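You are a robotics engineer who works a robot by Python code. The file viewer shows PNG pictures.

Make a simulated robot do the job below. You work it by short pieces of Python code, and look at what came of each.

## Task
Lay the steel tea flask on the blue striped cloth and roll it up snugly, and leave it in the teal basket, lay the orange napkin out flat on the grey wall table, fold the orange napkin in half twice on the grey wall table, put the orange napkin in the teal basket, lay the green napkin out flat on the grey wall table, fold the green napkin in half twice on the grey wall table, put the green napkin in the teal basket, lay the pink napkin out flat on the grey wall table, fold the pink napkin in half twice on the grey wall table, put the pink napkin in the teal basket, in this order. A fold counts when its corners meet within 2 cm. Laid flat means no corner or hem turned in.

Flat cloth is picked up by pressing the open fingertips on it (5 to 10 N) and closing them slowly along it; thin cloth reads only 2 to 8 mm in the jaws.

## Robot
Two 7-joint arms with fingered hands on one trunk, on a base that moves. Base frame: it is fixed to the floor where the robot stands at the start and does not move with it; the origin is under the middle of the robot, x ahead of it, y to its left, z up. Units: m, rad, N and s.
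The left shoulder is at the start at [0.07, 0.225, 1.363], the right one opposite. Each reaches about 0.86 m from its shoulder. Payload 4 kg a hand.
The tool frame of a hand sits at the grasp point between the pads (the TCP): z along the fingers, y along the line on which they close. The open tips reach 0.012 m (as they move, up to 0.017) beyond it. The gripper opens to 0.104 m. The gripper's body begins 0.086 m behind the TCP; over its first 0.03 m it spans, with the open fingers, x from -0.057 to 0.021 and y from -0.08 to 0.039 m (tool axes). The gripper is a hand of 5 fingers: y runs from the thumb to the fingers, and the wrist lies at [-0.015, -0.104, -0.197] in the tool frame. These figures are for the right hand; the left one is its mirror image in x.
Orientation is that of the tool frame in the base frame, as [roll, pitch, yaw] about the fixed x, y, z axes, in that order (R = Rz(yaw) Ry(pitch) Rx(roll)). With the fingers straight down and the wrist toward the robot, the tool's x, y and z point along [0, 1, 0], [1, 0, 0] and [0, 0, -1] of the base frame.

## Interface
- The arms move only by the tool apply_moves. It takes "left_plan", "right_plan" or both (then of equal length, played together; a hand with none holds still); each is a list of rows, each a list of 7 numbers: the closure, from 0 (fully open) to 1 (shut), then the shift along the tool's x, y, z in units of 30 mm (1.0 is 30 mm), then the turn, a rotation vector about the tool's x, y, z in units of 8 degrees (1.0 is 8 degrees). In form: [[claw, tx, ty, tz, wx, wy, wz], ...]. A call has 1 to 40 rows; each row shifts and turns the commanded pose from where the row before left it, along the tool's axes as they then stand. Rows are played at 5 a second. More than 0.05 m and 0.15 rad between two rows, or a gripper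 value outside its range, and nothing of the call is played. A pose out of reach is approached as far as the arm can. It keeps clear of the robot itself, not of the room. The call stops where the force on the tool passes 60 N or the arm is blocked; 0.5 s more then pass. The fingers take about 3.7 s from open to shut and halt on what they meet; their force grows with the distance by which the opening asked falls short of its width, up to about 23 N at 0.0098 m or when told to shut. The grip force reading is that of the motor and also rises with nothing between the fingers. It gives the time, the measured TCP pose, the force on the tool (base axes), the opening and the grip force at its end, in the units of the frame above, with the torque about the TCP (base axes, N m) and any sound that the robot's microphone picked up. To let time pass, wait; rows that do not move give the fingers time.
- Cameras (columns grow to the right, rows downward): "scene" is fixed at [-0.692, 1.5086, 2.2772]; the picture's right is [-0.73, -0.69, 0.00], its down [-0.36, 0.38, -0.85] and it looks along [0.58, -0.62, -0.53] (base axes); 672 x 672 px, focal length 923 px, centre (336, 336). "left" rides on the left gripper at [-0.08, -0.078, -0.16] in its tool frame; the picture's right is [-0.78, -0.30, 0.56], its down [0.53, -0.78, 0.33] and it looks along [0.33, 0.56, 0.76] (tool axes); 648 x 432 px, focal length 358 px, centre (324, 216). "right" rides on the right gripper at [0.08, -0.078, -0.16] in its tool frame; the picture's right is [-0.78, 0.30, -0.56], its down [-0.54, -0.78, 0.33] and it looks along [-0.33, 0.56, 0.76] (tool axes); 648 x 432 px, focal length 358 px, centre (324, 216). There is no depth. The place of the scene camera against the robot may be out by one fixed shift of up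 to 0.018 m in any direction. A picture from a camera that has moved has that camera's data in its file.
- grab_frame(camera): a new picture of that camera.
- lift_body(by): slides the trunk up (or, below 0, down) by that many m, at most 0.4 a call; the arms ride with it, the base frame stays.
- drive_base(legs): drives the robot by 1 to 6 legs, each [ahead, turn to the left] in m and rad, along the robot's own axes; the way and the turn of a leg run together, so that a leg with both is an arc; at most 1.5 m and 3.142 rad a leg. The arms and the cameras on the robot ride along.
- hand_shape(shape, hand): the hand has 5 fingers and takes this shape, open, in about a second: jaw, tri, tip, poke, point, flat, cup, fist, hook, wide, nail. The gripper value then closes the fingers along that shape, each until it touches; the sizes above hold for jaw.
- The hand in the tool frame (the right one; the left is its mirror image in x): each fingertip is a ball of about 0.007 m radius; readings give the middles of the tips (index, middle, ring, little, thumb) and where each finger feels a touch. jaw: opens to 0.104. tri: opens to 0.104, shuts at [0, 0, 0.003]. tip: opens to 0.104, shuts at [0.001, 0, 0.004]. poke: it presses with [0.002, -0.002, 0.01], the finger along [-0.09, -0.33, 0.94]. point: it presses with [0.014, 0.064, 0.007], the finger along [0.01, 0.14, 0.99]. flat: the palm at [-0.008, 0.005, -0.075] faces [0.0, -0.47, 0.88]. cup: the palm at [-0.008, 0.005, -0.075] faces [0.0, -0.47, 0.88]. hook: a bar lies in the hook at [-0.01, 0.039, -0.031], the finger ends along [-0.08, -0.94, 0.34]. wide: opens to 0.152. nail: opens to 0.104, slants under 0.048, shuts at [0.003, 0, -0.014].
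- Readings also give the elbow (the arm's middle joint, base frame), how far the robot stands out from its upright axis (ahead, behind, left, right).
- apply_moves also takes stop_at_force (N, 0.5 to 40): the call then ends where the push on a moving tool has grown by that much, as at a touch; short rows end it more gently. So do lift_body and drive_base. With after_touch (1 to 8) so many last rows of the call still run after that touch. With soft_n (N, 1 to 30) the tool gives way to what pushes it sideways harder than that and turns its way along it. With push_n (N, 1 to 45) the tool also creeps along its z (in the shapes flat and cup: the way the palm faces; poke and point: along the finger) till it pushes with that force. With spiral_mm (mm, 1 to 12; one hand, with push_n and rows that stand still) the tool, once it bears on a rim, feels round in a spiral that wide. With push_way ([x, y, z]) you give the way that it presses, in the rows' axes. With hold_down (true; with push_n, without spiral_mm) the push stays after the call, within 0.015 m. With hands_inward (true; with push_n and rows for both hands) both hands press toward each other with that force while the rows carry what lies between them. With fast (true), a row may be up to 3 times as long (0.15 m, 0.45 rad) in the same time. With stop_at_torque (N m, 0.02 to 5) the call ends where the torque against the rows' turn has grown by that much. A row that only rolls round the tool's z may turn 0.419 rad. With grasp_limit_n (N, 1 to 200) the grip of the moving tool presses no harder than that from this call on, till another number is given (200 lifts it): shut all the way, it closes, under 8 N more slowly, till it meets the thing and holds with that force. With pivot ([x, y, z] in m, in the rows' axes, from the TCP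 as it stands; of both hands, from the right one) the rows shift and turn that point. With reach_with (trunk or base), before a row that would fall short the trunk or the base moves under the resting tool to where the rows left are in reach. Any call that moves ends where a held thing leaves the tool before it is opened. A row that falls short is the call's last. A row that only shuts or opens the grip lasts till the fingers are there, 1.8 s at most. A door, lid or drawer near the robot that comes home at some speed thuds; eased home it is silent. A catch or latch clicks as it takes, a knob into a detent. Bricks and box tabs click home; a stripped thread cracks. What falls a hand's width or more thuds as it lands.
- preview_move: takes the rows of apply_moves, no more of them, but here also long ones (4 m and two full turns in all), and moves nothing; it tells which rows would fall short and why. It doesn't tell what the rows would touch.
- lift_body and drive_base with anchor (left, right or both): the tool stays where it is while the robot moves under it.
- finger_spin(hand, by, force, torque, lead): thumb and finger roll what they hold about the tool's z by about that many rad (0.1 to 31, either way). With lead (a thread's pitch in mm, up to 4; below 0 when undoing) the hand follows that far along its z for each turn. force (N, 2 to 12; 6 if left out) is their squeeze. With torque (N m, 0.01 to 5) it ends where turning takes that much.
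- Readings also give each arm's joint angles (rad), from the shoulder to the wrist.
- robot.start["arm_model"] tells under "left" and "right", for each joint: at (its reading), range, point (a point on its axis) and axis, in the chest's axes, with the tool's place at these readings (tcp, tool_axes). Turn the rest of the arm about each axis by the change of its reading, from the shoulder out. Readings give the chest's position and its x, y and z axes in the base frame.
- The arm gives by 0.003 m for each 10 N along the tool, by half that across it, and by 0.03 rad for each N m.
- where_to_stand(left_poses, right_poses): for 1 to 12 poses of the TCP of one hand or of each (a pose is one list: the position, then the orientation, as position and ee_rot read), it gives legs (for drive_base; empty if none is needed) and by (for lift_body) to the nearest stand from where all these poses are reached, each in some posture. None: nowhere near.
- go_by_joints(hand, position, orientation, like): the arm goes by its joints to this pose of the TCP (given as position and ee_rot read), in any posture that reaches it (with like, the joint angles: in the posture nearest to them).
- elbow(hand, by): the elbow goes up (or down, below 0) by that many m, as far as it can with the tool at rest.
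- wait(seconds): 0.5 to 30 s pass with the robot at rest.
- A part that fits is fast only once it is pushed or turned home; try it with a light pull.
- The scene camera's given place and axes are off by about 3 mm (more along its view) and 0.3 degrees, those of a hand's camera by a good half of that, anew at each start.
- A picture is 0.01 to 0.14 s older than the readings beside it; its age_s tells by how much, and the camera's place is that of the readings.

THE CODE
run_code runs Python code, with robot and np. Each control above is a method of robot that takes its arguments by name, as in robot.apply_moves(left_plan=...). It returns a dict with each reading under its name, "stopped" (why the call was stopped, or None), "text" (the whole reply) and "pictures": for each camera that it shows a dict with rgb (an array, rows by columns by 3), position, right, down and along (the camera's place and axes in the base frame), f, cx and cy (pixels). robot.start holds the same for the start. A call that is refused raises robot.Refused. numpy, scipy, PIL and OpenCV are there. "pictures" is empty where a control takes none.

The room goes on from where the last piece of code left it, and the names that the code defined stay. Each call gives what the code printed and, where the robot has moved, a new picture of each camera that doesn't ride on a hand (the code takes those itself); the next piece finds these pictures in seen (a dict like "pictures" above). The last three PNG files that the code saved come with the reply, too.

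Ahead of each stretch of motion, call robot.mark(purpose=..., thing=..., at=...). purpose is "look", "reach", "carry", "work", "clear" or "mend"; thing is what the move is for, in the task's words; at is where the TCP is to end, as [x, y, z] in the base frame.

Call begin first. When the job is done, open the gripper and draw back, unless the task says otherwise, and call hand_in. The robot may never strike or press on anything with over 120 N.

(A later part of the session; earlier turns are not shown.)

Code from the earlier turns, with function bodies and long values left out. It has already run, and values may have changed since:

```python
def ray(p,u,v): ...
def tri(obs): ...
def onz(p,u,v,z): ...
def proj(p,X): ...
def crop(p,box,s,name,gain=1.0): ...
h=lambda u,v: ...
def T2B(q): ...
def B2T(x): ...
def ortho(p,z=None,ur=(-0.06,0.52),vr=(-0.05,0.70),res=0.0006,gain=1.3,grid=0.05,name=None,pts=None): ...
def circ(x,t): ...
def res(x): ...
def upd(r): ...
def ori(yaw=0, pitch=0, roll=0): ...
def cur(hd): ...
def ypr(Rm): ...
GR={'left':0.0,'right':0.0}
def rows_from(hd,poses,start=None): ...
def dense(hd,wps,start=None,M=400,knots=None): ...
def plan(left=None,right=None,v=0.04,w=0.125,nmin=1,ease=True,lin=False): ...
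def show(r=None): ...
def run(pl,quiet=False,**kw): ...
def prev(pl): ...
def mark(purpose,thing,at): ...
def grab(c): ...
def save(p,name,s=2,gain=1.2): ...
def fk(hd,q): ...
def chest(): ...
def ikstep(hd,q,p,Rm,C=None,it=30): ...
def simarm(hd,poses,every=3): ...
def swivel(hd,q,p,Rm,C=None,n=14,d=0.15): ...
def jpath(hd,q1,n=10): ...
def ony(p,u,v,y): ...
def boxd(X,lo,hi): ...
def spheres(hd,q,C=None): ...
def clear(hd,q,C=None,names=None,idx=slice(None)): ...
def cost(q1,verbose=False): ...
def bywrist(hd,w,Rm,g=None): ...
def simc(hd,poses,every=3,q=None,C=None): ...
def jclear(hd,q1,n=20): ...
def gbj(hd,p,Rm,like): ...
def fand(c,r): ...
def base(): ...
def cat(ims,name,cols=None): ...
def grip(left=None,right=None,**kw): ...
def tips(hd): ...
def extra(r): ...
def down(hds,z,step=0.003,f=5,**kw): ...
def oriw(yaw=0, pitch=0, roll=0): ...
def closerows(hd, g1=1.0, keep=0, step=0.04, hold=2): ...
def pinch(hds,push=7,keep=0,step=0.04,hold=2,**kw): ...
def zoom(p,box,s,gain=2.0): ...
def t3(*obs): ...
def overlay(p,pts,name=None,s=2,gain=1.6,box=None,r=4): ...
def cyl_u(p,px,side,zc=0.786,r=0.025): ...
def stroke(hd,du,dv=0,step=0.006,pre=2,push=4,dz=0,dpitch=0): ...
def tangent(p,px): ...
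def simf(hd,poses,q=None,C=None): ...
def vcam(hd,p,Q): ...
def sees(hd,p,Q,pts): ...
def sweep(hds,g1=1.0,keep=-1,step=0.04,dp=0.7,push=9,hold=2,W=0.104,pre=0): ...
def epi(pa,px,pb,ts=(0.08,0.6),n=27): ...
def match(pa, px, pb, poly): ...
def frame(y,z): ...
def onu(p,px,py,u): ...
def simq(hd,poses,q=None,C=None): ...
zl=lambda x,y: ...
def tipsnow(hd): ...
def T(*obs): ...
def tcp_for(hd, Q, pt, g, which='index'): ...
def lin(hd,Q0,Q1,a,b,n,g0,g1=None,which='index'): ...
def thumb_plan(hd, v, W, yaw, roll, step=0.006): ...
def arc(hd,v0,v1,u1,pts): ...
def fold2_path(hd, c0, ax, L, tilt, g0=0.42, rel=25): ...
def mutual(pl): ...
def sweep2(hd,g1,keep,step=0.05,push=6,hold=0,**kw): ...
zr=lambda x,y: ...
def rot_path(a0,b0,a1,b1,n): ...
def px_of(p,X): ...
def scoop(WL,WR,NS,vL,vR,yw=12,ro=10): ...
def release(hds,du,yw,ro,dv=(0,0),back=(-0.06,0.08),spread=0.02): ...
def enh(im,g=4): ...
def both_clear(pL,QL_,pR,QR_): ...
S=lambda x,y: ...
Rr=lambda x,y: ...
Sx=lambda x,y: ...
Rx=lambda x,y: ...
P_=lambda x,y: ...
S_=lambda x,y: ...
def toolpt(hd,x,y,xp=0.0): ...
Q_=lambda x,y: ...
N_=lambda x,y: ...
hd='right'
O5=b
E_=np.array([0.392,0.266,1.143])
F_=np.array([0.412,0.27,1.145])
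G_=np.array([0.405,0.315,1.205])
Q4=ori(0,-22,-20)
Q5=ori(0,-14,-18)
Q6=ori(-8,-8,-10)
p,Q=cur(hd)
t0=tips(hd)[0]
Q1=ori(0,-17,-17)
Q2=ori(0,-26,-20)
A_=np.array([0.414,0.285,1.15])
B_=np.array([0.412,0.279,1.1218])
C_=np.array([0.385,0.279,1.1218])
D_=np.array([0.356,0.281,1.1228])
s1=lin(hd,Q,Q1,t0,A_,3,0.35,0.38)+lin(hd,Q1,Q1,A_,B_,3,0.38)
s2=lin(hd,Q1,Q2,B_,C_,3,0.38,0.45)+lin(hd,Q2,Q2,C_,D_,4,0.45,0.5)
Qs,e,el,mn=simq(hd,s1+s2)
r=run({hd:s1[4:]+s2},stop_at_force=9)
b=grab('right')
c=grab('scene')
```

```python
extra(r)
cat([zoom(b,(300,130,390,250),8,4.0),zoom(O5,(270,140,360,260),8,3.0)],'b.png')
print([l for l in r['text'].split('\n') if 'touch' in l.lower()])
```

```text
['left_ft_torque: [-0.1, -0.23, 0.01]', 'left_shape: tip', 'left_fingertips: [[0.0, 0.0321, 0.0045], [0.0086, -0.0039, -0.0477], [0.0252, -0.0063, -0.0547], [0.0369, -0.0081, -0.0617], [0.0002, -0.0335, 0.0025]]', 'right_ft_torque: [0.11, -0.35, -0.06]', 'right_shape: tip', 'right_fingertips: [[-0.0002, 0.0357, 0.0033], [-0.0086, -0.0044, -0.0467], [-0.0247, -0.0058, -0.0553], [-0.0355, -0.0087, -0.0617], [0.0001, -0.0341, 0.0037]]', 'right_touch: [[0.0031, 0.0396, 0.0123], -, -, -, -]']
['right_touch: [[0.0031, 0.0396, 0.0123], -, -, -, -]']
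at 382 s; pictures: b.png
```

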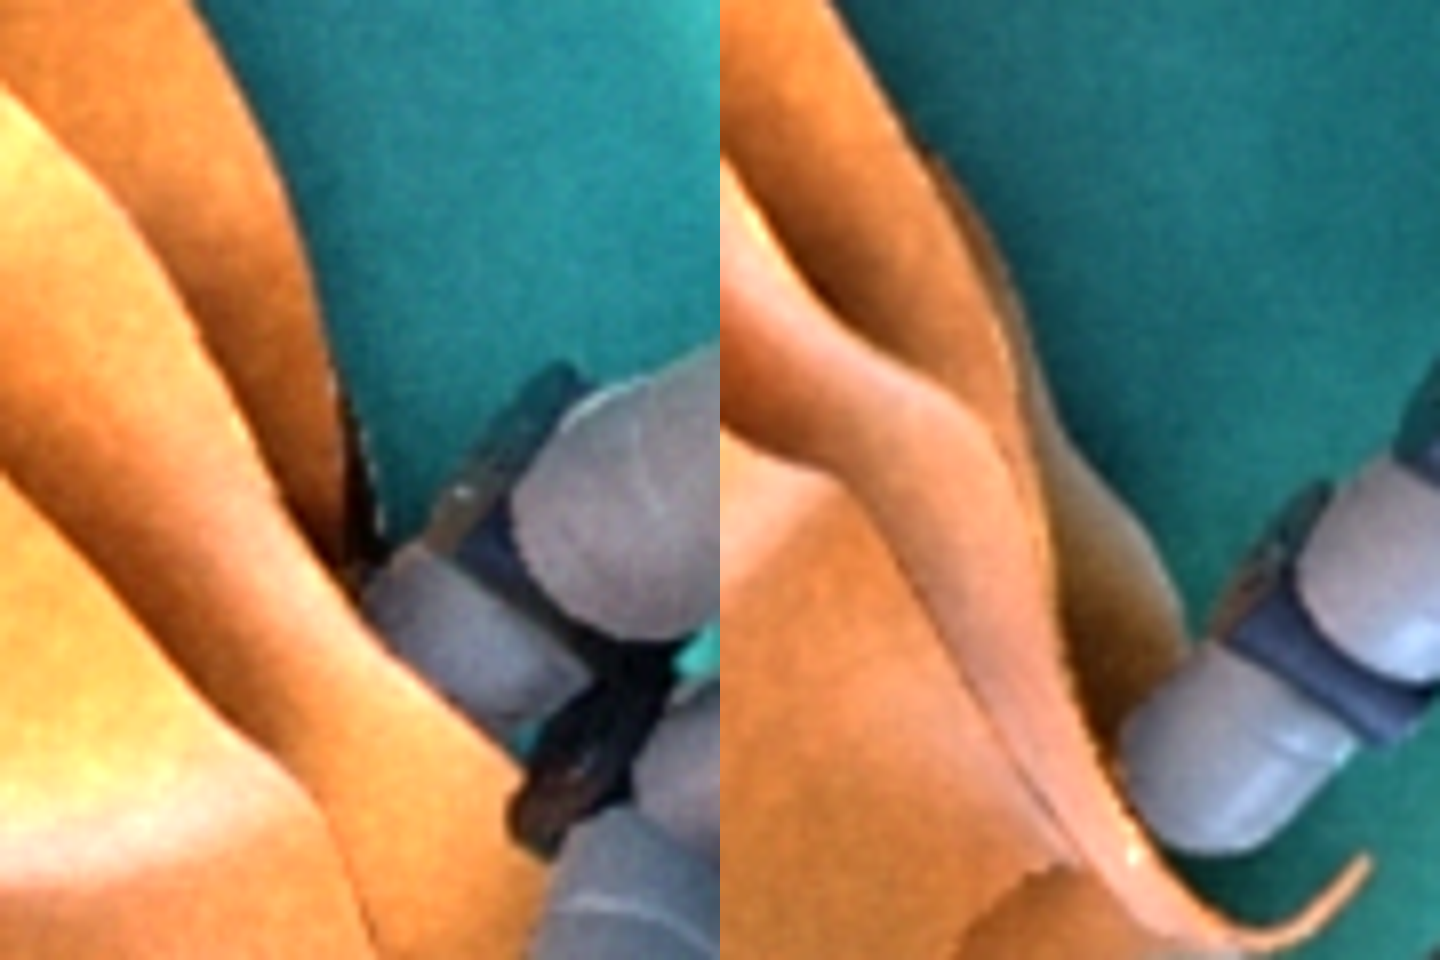

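```python
for nm,(x,y) in [('D hem at finger',(385,540)),('D hem start',(335,375)),('teal gap',(540,730)),('teal gap2',(520,755)),('A hem at finger',(345,570))]:
    print(nm,[B2T(onz(b,300+x/8,130+y/8,z)).round(3) for z in (1.114,1.122,1.13)])
for nm,(x,y) in [('O5 teal under finger',(1215,890)),('O5 teal',(1300,860)),('O5 Dhem',(1185,630)),('O5 Dhem2',(1070,450))]:
    print(nm,[B2T(onz(O5,270+(x-720)/8,140+y/8,z)).round(3) for z in (1.114,1.122,1.13)])
```

```text
D hem at finger [array([0.386, 0.274, 1.114]), array([0.383, 0.282, 1.122]), array([0.381, 0.289, 1.13 ])]
D hem start [array([0.393, 0.288, 1.114]), array([0.39 , 0.294, 1.122]), array([0.387, 0.301, 1.13 ])]
teal gap [array([0.383, 0.248, 1.114]), array([0.38 , 0.256, 1.122]), array([0.378, 0.265, 1.13 ])]
teal gap2 [array([0.38 , 0.249, 1.114]), array([0.378, 0.257, 1.122]), array([0.375, 0.265, 1.13 ])]
A hem at finger [array([0.382, 0.276, 1.114]), array([0.379, 0.284, 1.122]), array([0.377, 0.291, 1.13 ])]
O5 teal under finger [array([0.368, 0.219, 1.114]), array([0.367, 0.227, 1.122]), array([0.366, 0.236, 1.13 ])]
O5 teal [array([0.376, 0.211, 1.114]), array([0.374, 0.22 , 1.122]), array([0.373, 0.228, 1.13 ])]
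O5 Dhem [array([0.386, 0.24 , 1.114]), array([0.384, 0.247, 1.122]), array([0.382, 0.254, 1.13 ])]
O5 Dhem2 [array([0.392, 0.262, 1.114]), array([0.389, 0.269, 1.122]), array([0.387, 0.275, 1.13 ])]
at 382 s; pictures: none, as the robot has not moved
```

```python
p,Q=cur(hd);t0=tips(hd)[0]
Q3=ori(0,-24,-27);Q4=ori(0,-20,-28);Q5=ori(0,-13,-24);Q6=ori(-8,-8,-10)
A_=np.array([0.368,0.261,1.1238]);B_=np.array([0.391,0.2515,1.1235]);C_=np.array([0.415,0.256,1.126]);G_=np.array([0.405,0.30,1.195])
s1=lin(hd,Q,Q3,t0,A_,3,0.5,0.5)+lin(hd,Q3,Q4,A_,B_,3,0.5,0.45)
s2=lin(hd,Q4,Q5,B_,C_,3,0.45,0.35)
s3=lin(hd,Q5,Q6,C_,G_,4,0.35,0.35)
Qs,e,el,mn=simq(hd,s1+s2+s3);print(e,el,mn,Qs[[2,5,8,12]].round(2))
r=run({hd:s1},stop_at_force=10);print(tips(hd)[[0,4]]);extra(r)
b=grab('right');c=grab('scene')
cat([zoom(b,(130,130,430,400),3,2.0),zoom(c,(275,250,350,320),12,1.6)],'c.png')
```

```text
0.00012117793646127865 [0.0899 0.1181 1.3348] {'wall': 0.093, 'back': -0.003, 'shelf': -0.006, 'basket': -0.039, 'table': 0.344, 'fan': 0.328} [[ 1.69 -0.05 -1.54  0.7   1.13 -1.82  0.63]
 [ 1.69 -0.04 -1.57  0.7   1.09 -1.76  0.61]
 [ 1.69  0.04 -1.55  0.84  1.06 -1.65  0.68]
 [ 1.77  0.06 -1.42  0.9   1.11 -1.67  0.89]]
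left p [0.1451 0.5124 0.8694] ypr [-35.9  12.  -14.1] w 0.0513 gf 0.0 F [-0.2 -1.  -1.2] elb [-0.198  0.808  1.051] q [0.12, 0.88, -0.531, 1.967, 1.072, -0.705, -0.026]
right p [0.3556 0.259  1.1371] ypr [  0.3 -20.5 -28. ] w 0.0562 gf 0.0 F [-1.6  1.2  2.6] elb [0.101 0.138 1.306] q [1.693, -0.003, -1.548, 0.782, 1.086, -1.787, 0.646]
stopped None clock 384.0 chest [-0.3019  0.3333  1.2653]
 err right [-0.0031  0.0002 -0.0001] 0.4
[[0.386  0.2522 1.1228]
 [0.3196 0.2633 1.146 ]]
['left_ft_torque: [-0.16, -0.23, 0.0]', 'left_shape: tip', 'left_fingertips: [[0.0, 0.0321, 0.0045], [0.0086, -0.0039, -0.0477], [0.0252, -0.0063, -0.0547], [0.0369, -0.0081, -0.0617], [0.0002, -0.0335, 0.0025]]', 'right_ft_torque: [-0.14, -0.21, 0.03]', 'right_shape: tip', 'right_fingertips: [[0.0005, 0.034, 0.0043], [-0.0086, -0.0044, -0.0467], [-0.0247, -0.0058, -0.0553], [-0.0355, -0.0087, -0.0617], [-0.0002, -0.0372, 0.0033]]', 'right_touch: [[0.0029, 0.0373, 0.0118], -, -, -, -]']
at 384 s; pictures: scene, c.png
```

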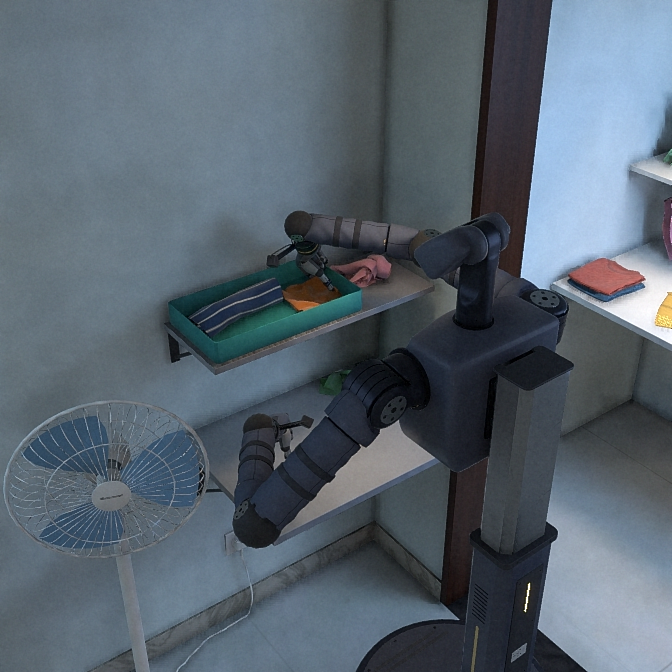

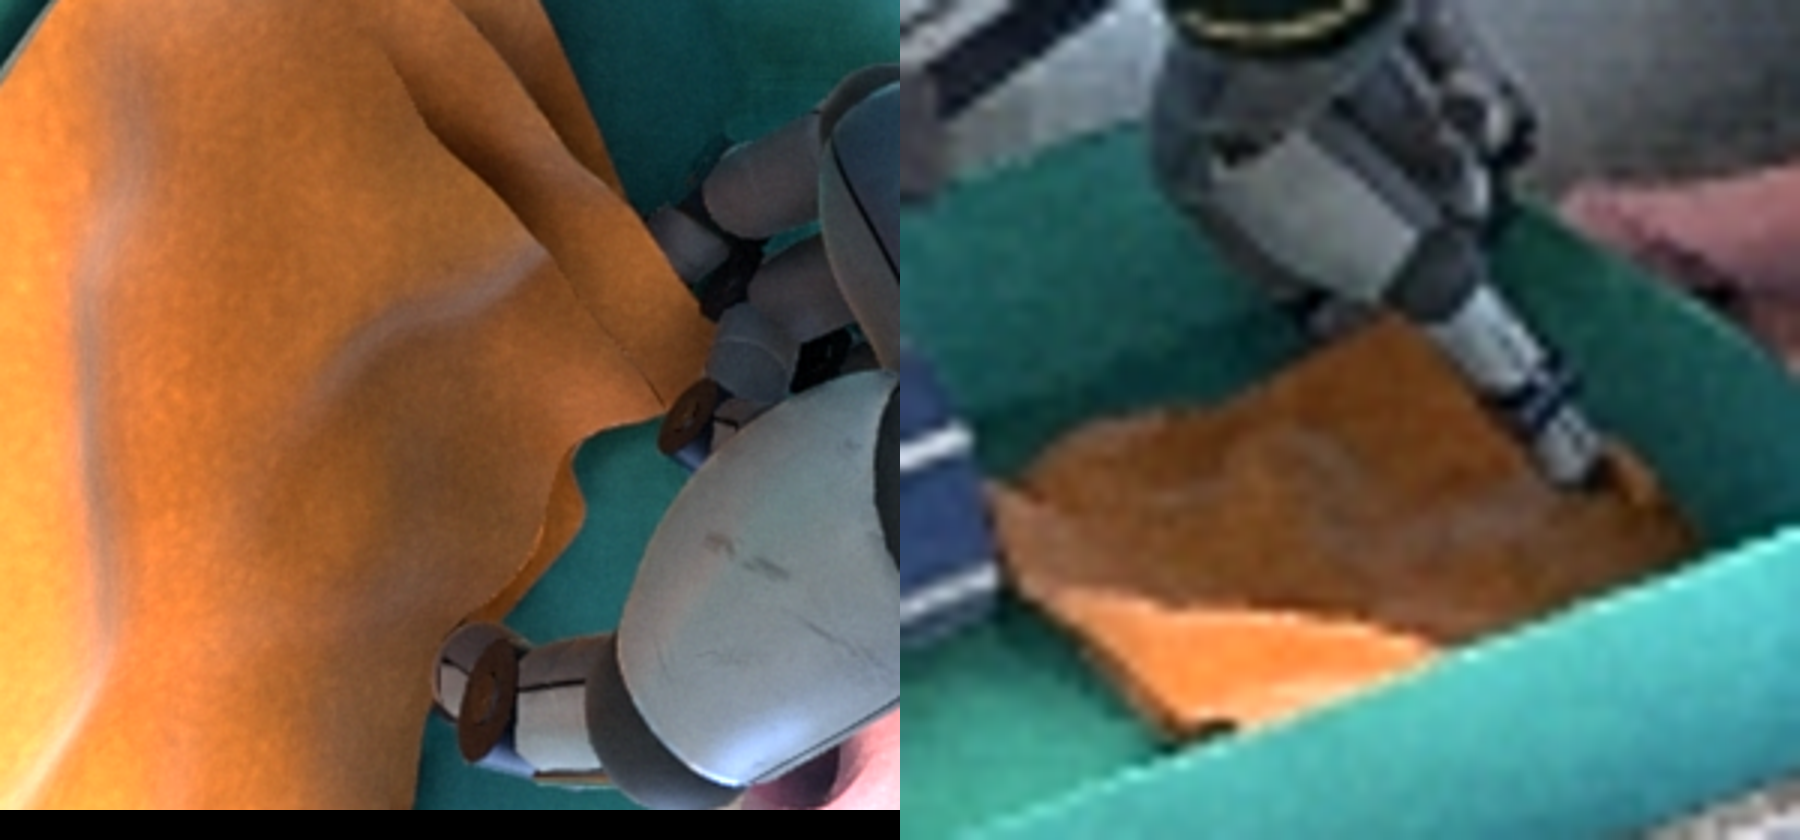

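```python
p,Q=cur(hd);t0=tips(hd)[0]
s2=lin(hd,Q,Q5,t0,np.array([0.417,0.256,1.1275]),4,0.45,0.35)
s3=lin(hd,Q5,Q6,np.array([0.417,0.256,1.1275]),G_,4,0.35,0.35)
r=run({hd:s2+s3});print(tips(hd)[[0,4]])
b=grab('right');c=grab('scene');O7=b
cat([zoom(b,(100,160,400,430),3,2.0),zoom(c,(275,250,350,320),12,1.6)],'c.png')
ortho(b,1.122,(0.22,0.47),(0.2,0.42),0.0003,1.8,0.02,'b.png')
```

```text
left p [0.1458 0.5122 0.8692] ypr [-35.9  11.8 -14.1] w 0.0513 gf 0.1 F [ 0.4 -1.6 -0.4] elb [-0.198  0.809  1.05 ] q [0.122, 0.881, -0.529, 1.97, 1.07, -0.709, -0.023]
right p [0.3678 0.3068 1.2021] ypr [-8.3 -8.1 -9.7] w 0.0663 gf 0.1 F [-0.7  0.3 -0.6] elb [0.098 0.112 1.333] q [1.773, 0.075, -1.417, 0.944, 1.117, -1.684, 0.92]
stopped None clock 386.0 chest [-0.3007  0.3329  1.2636]
 err right [ 0.0021 -0.0004 -0.002 ] 0.4
[[0.4073 0.2994 1.1926]
 [0.326  0.3135 1.2048]]
at 386 s; pictures: scene, c.png, b.png
```

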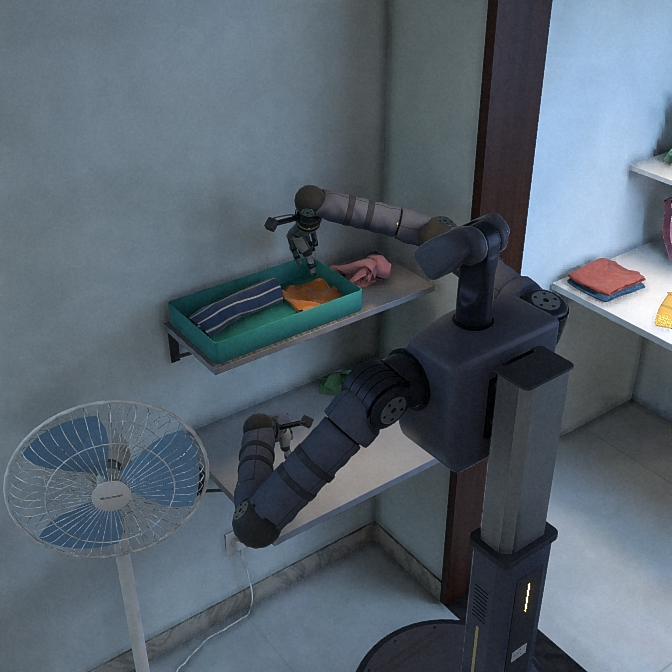

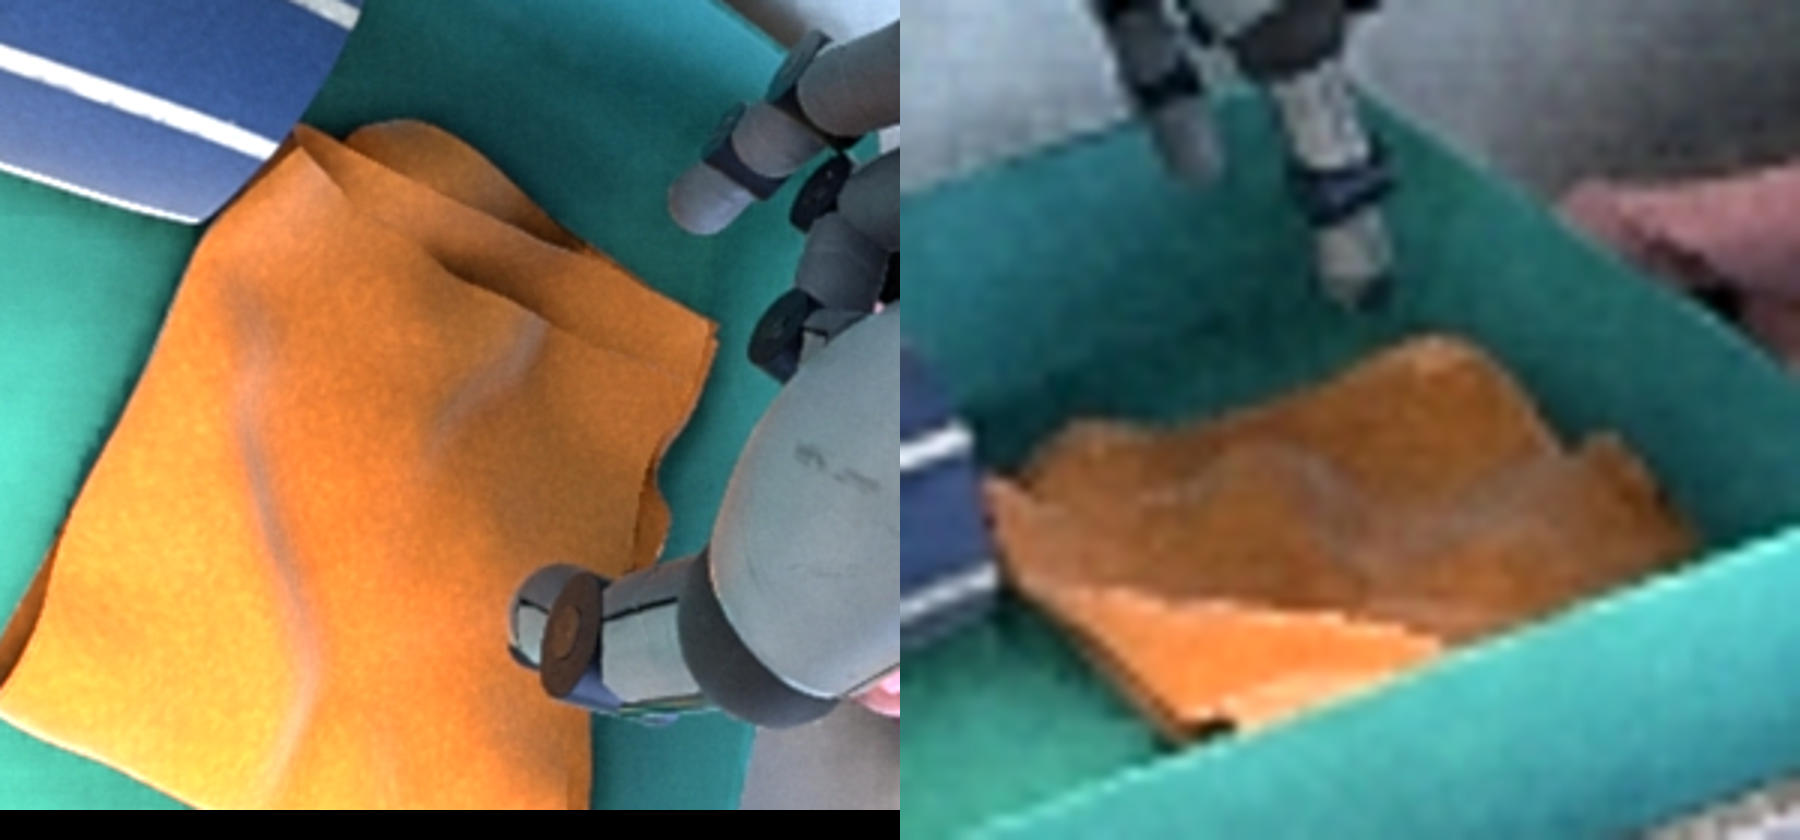

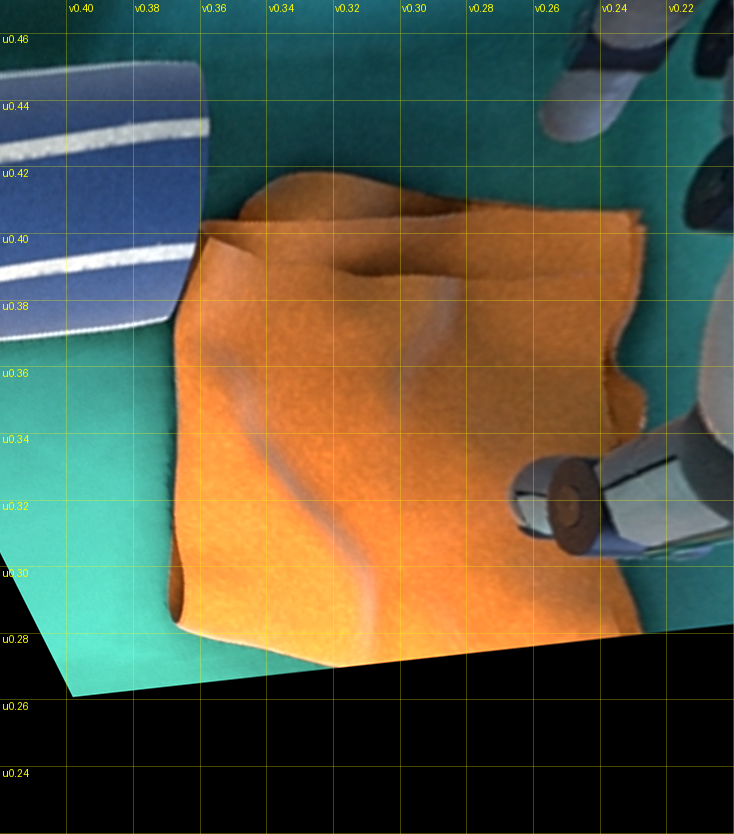

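```python
cat([zoom(b,(270,225,350,355),7,2.6),zoom(c,(300,272,345,305),22,2.0)],'c.png')
print(B2T(b['position']))
```

```text
[0.3288 0.4214 1.3554]
at 386 s; pictures: c.png
```

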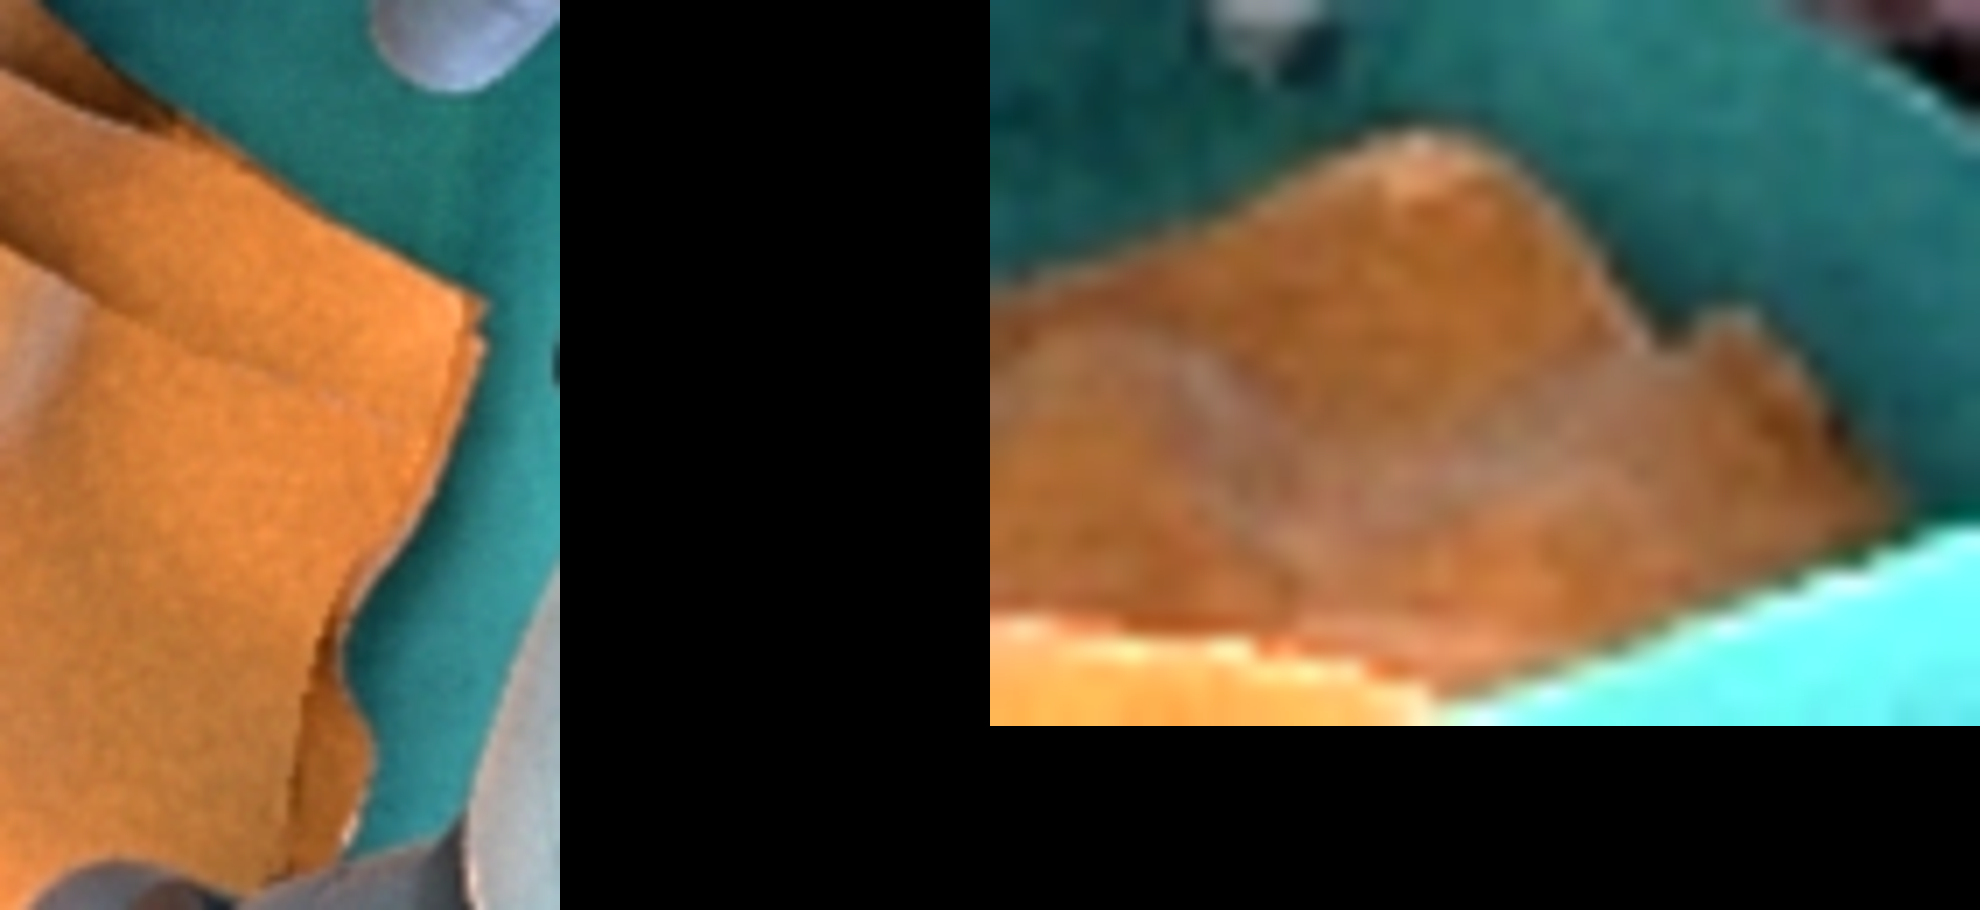

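```python
p,Q=cur(hd);t0=tips(hd)[0]
Q1=ori(-5,-14,-14)
A_=np.array([0.366,0.274,1.16]);B_=np.array([0.362,0.270,1.136])
s1=lin(hd,Q,Q1,t0,A_,3,0.35,0.45)+lin(hd,Q1,Q1,A_,B_,2,0.45)
mark('mend','orange napkin',s1[-1][0])
r=run({hd:s1},quiet=True)
z=cur(hd)[0][2]-(tips(hd)[0][2]-1.122)
r=down(hd,z,step=0.004,f=5);print(tips(hd)[[0,4]])
p,Q=cur(hd)
way=[float(x) for x in Q.T@np.array([0,0,-1.0])]
pl={hd:[(p,Q,GR[hd])]+[(p+np.array([0.012,-0.001,0])*(i+1)/3,Q,GR[hd]) for i in range(3)]}
r=run(pl,push_n=5,push_way=way);print(tips(hd)[[0,4]])
b=grab('right');c=grab('scene')
cat([zoom(b,(130,100,430,370),3,2.0),zoom(c,(275,250,350,320),12,1.6)],'c.png')
```

```text
left p [0.1458 0.5121 0.8691] ypr [-35.9  11.8 -14.1] w 0.0513 gf 0.0 F [ 0.3 -1.6 -0.7] elb [-0.198  0.809  1.05 ] q [0.122, 0.881, -0.529, 1.97, 1.07, -0.709, -0.023]
right p [0.3291 0.2757 1.1353] ypr [ -5.1 -14.1 -14.3] w 0.056 gf 0.2 F [-1.7 -1.3  2.1] elb [0.101 0.07  1.296] q [1.66, 0.202, -1.438, 1.185, 1.122, -1.752, 0.969]
stopped None clock 388.5 chest [-0.3007  0.3328  1.2636]
 err right [0.0015 0.0003 0.001 ] 0.0
[[0.3619 0.27   1.123 ]
 [0.2938 0.2804 1.1408]]
left p [0.1451 0.5122 0.8694] ypr [-35.9  12.  -14.1] w 0.0513 gf 0.1 F [ 0.6 -1.2 -0.3] elb [-0.198  0.809  1.05 ] q [0.122, 0.881, -0.529, 1.97, 1.07, -0.707, -0.023]
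right p [0.3393 0.2743 1.1352] ypr [ -5.2 -14.  -14.3] w 0.0541 gf 0.1 F [-3.6 -0.6  4.6] elb [0.102 0.076 1.295] q [1.66, 0.183, -1.44, 1.126, 1.112, -1.731, 0.934]
stopped None clock 389.9 chest [-0.3018  0.3329  1.2636]
 err right [-0.0019 -0.0004 -0.0001] 0.2
[[0.3708 0.2687 1.1236]
 [0.3039 0.279  1.1406]]
at 390 s; pictures: scene, c.png
```

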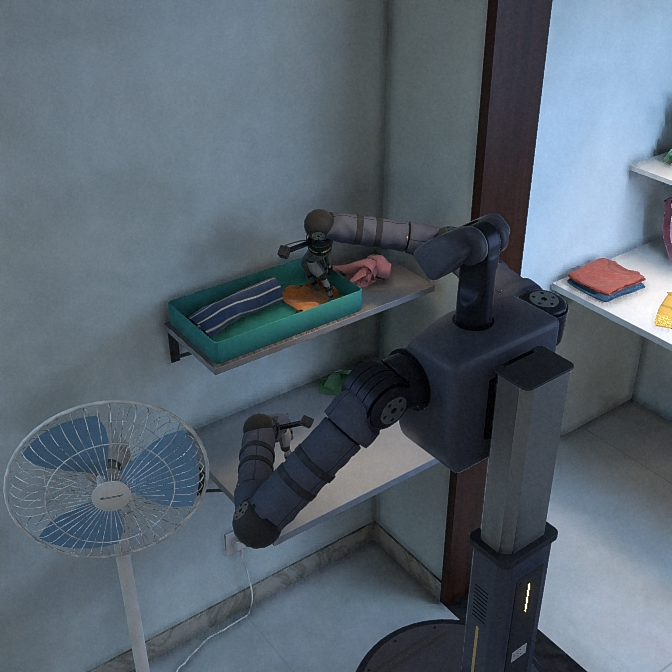

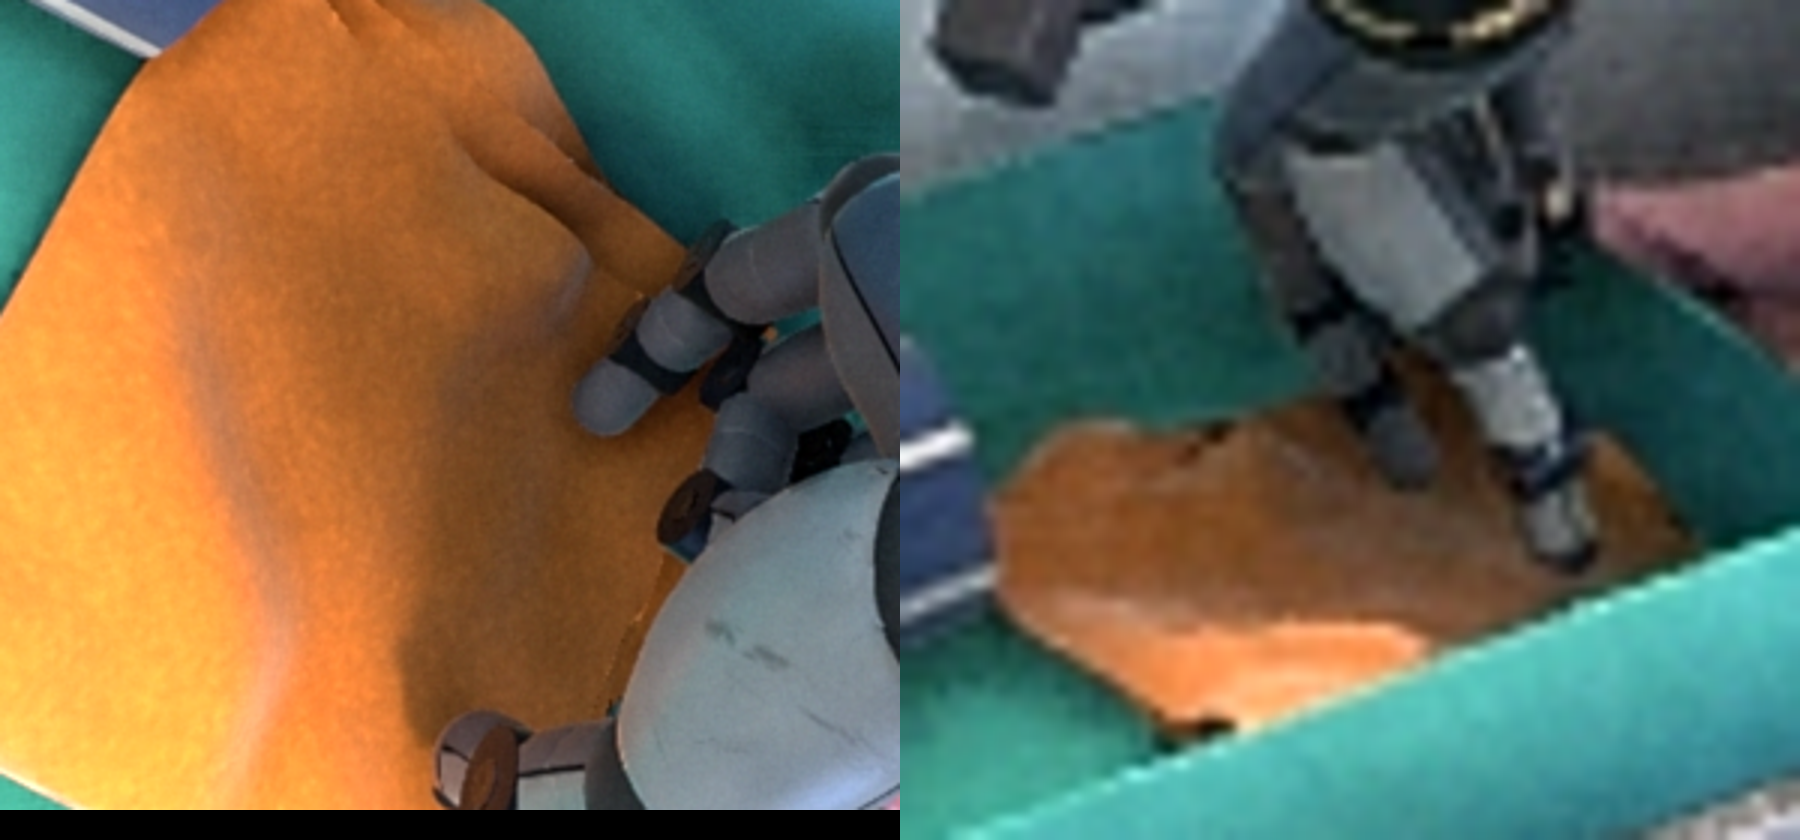

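```python
p,Q=cur(hd)
mark('clear','orange napkin',(0.335,0.295,1.215))
pl=plan(right=[((0.340,0.277,1.16),ori(-6,-10,-12),0.45),((0.335,0.295,1.215),ori(-8,0,-6),0.45)],v=0.025)
r=run(pl)
b=grab('right');c=grab('scene');O8=b
cat([zoom(b,(130,140,400,410),3.2,2.0),zoom(b,(270,200,360,300),8.5,2.6)],'c.png')
ortho(b,1.125,(0.22,0.47),(0.2,0.42),0.0003,1.8,0.02,'b.png')
```

```text
left p [0.1459 0.5122 0.8691] ypr [-35.9  11.8 -14.1] w 0.0513 gf 0.1 F [-0.7 -0.2 -0.6] elb [-0.198  0.809  1.05 ] q [0.122, 0.881, -0.529, 1.97, 1.07, -0.709, -0.023]
right p [0.3359 0.2954 1.2125] ypr [-7.7 -0.1 -5.8] w 0.0578 gf 0.0 F [-1.2 -0.8 -2.3] elb [0.095 0.05  1.321] q [1.735, 0.26, -1.351, 1.358, 1.025, -1.71, 1.112]
stopped None clock 391.8 chest [-0.3006  0.3329  1.2636]
 err right [ 0.0009  0.0004 -0.0025] 0.3
at 392 s; pictures: scene, c.png, b.png
```

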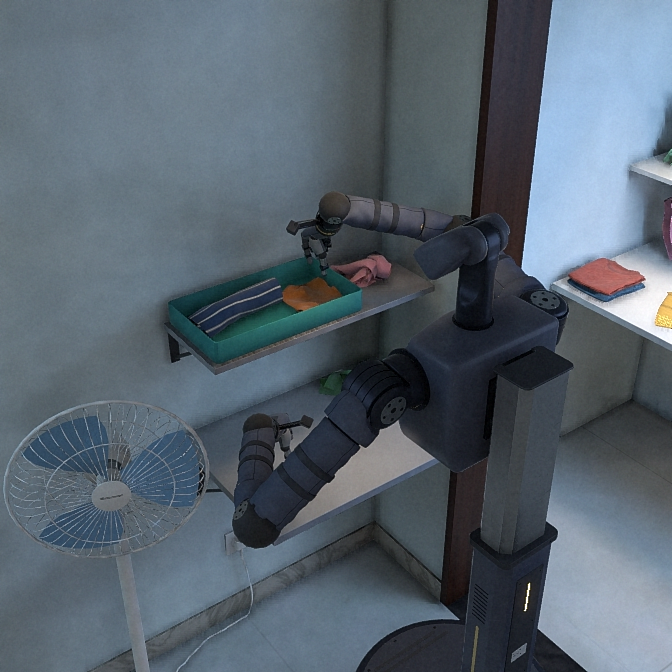

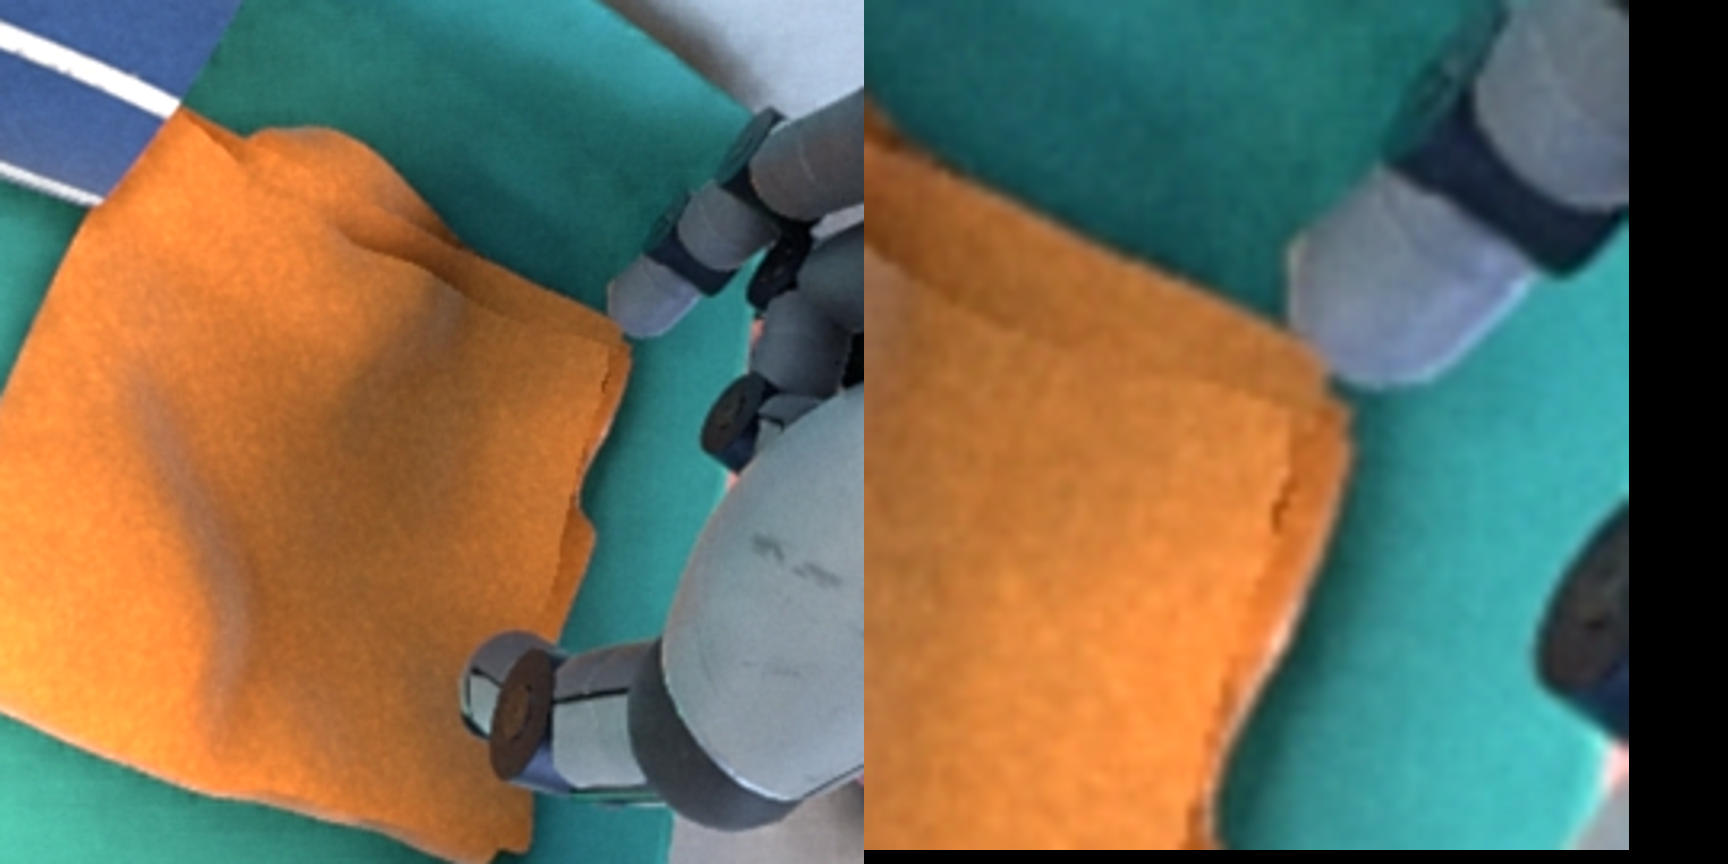

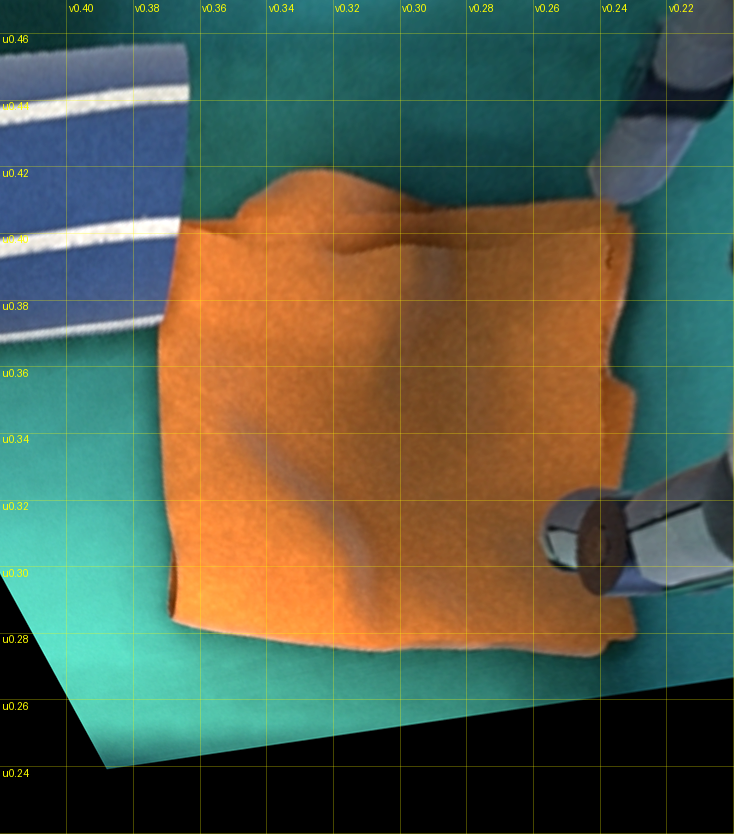

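```python
a=grab('left');G4=a
cat([zoom(a,(335,0,485,100),10,3.2)],'a.png')
ims=[]
for nm in ['L1','G1','G3','M1']:
    p_=globals()[nm];p_=p_ if 'rgb' in p_ else p_['left']
    print(nm,B2T(p_['position']).round(3),px_of(p_,[0.39,0.18,0.77]) if 0 else '')
    ims.append(ortho(p_,0.768,(0.28,0.47),(0.0,0.30),0.0004,3.0,0.05))
cat(ims,'b.png',2)
```

```text
L1 [-0.056  0.397  1.298] 
G1 [0.097 0.417 1.038] 
G3 [0.127 0.377 0.99 ] 
M1 [0.065 0.459 0.947]
at 392 s; pictures: a.png, b.png
```

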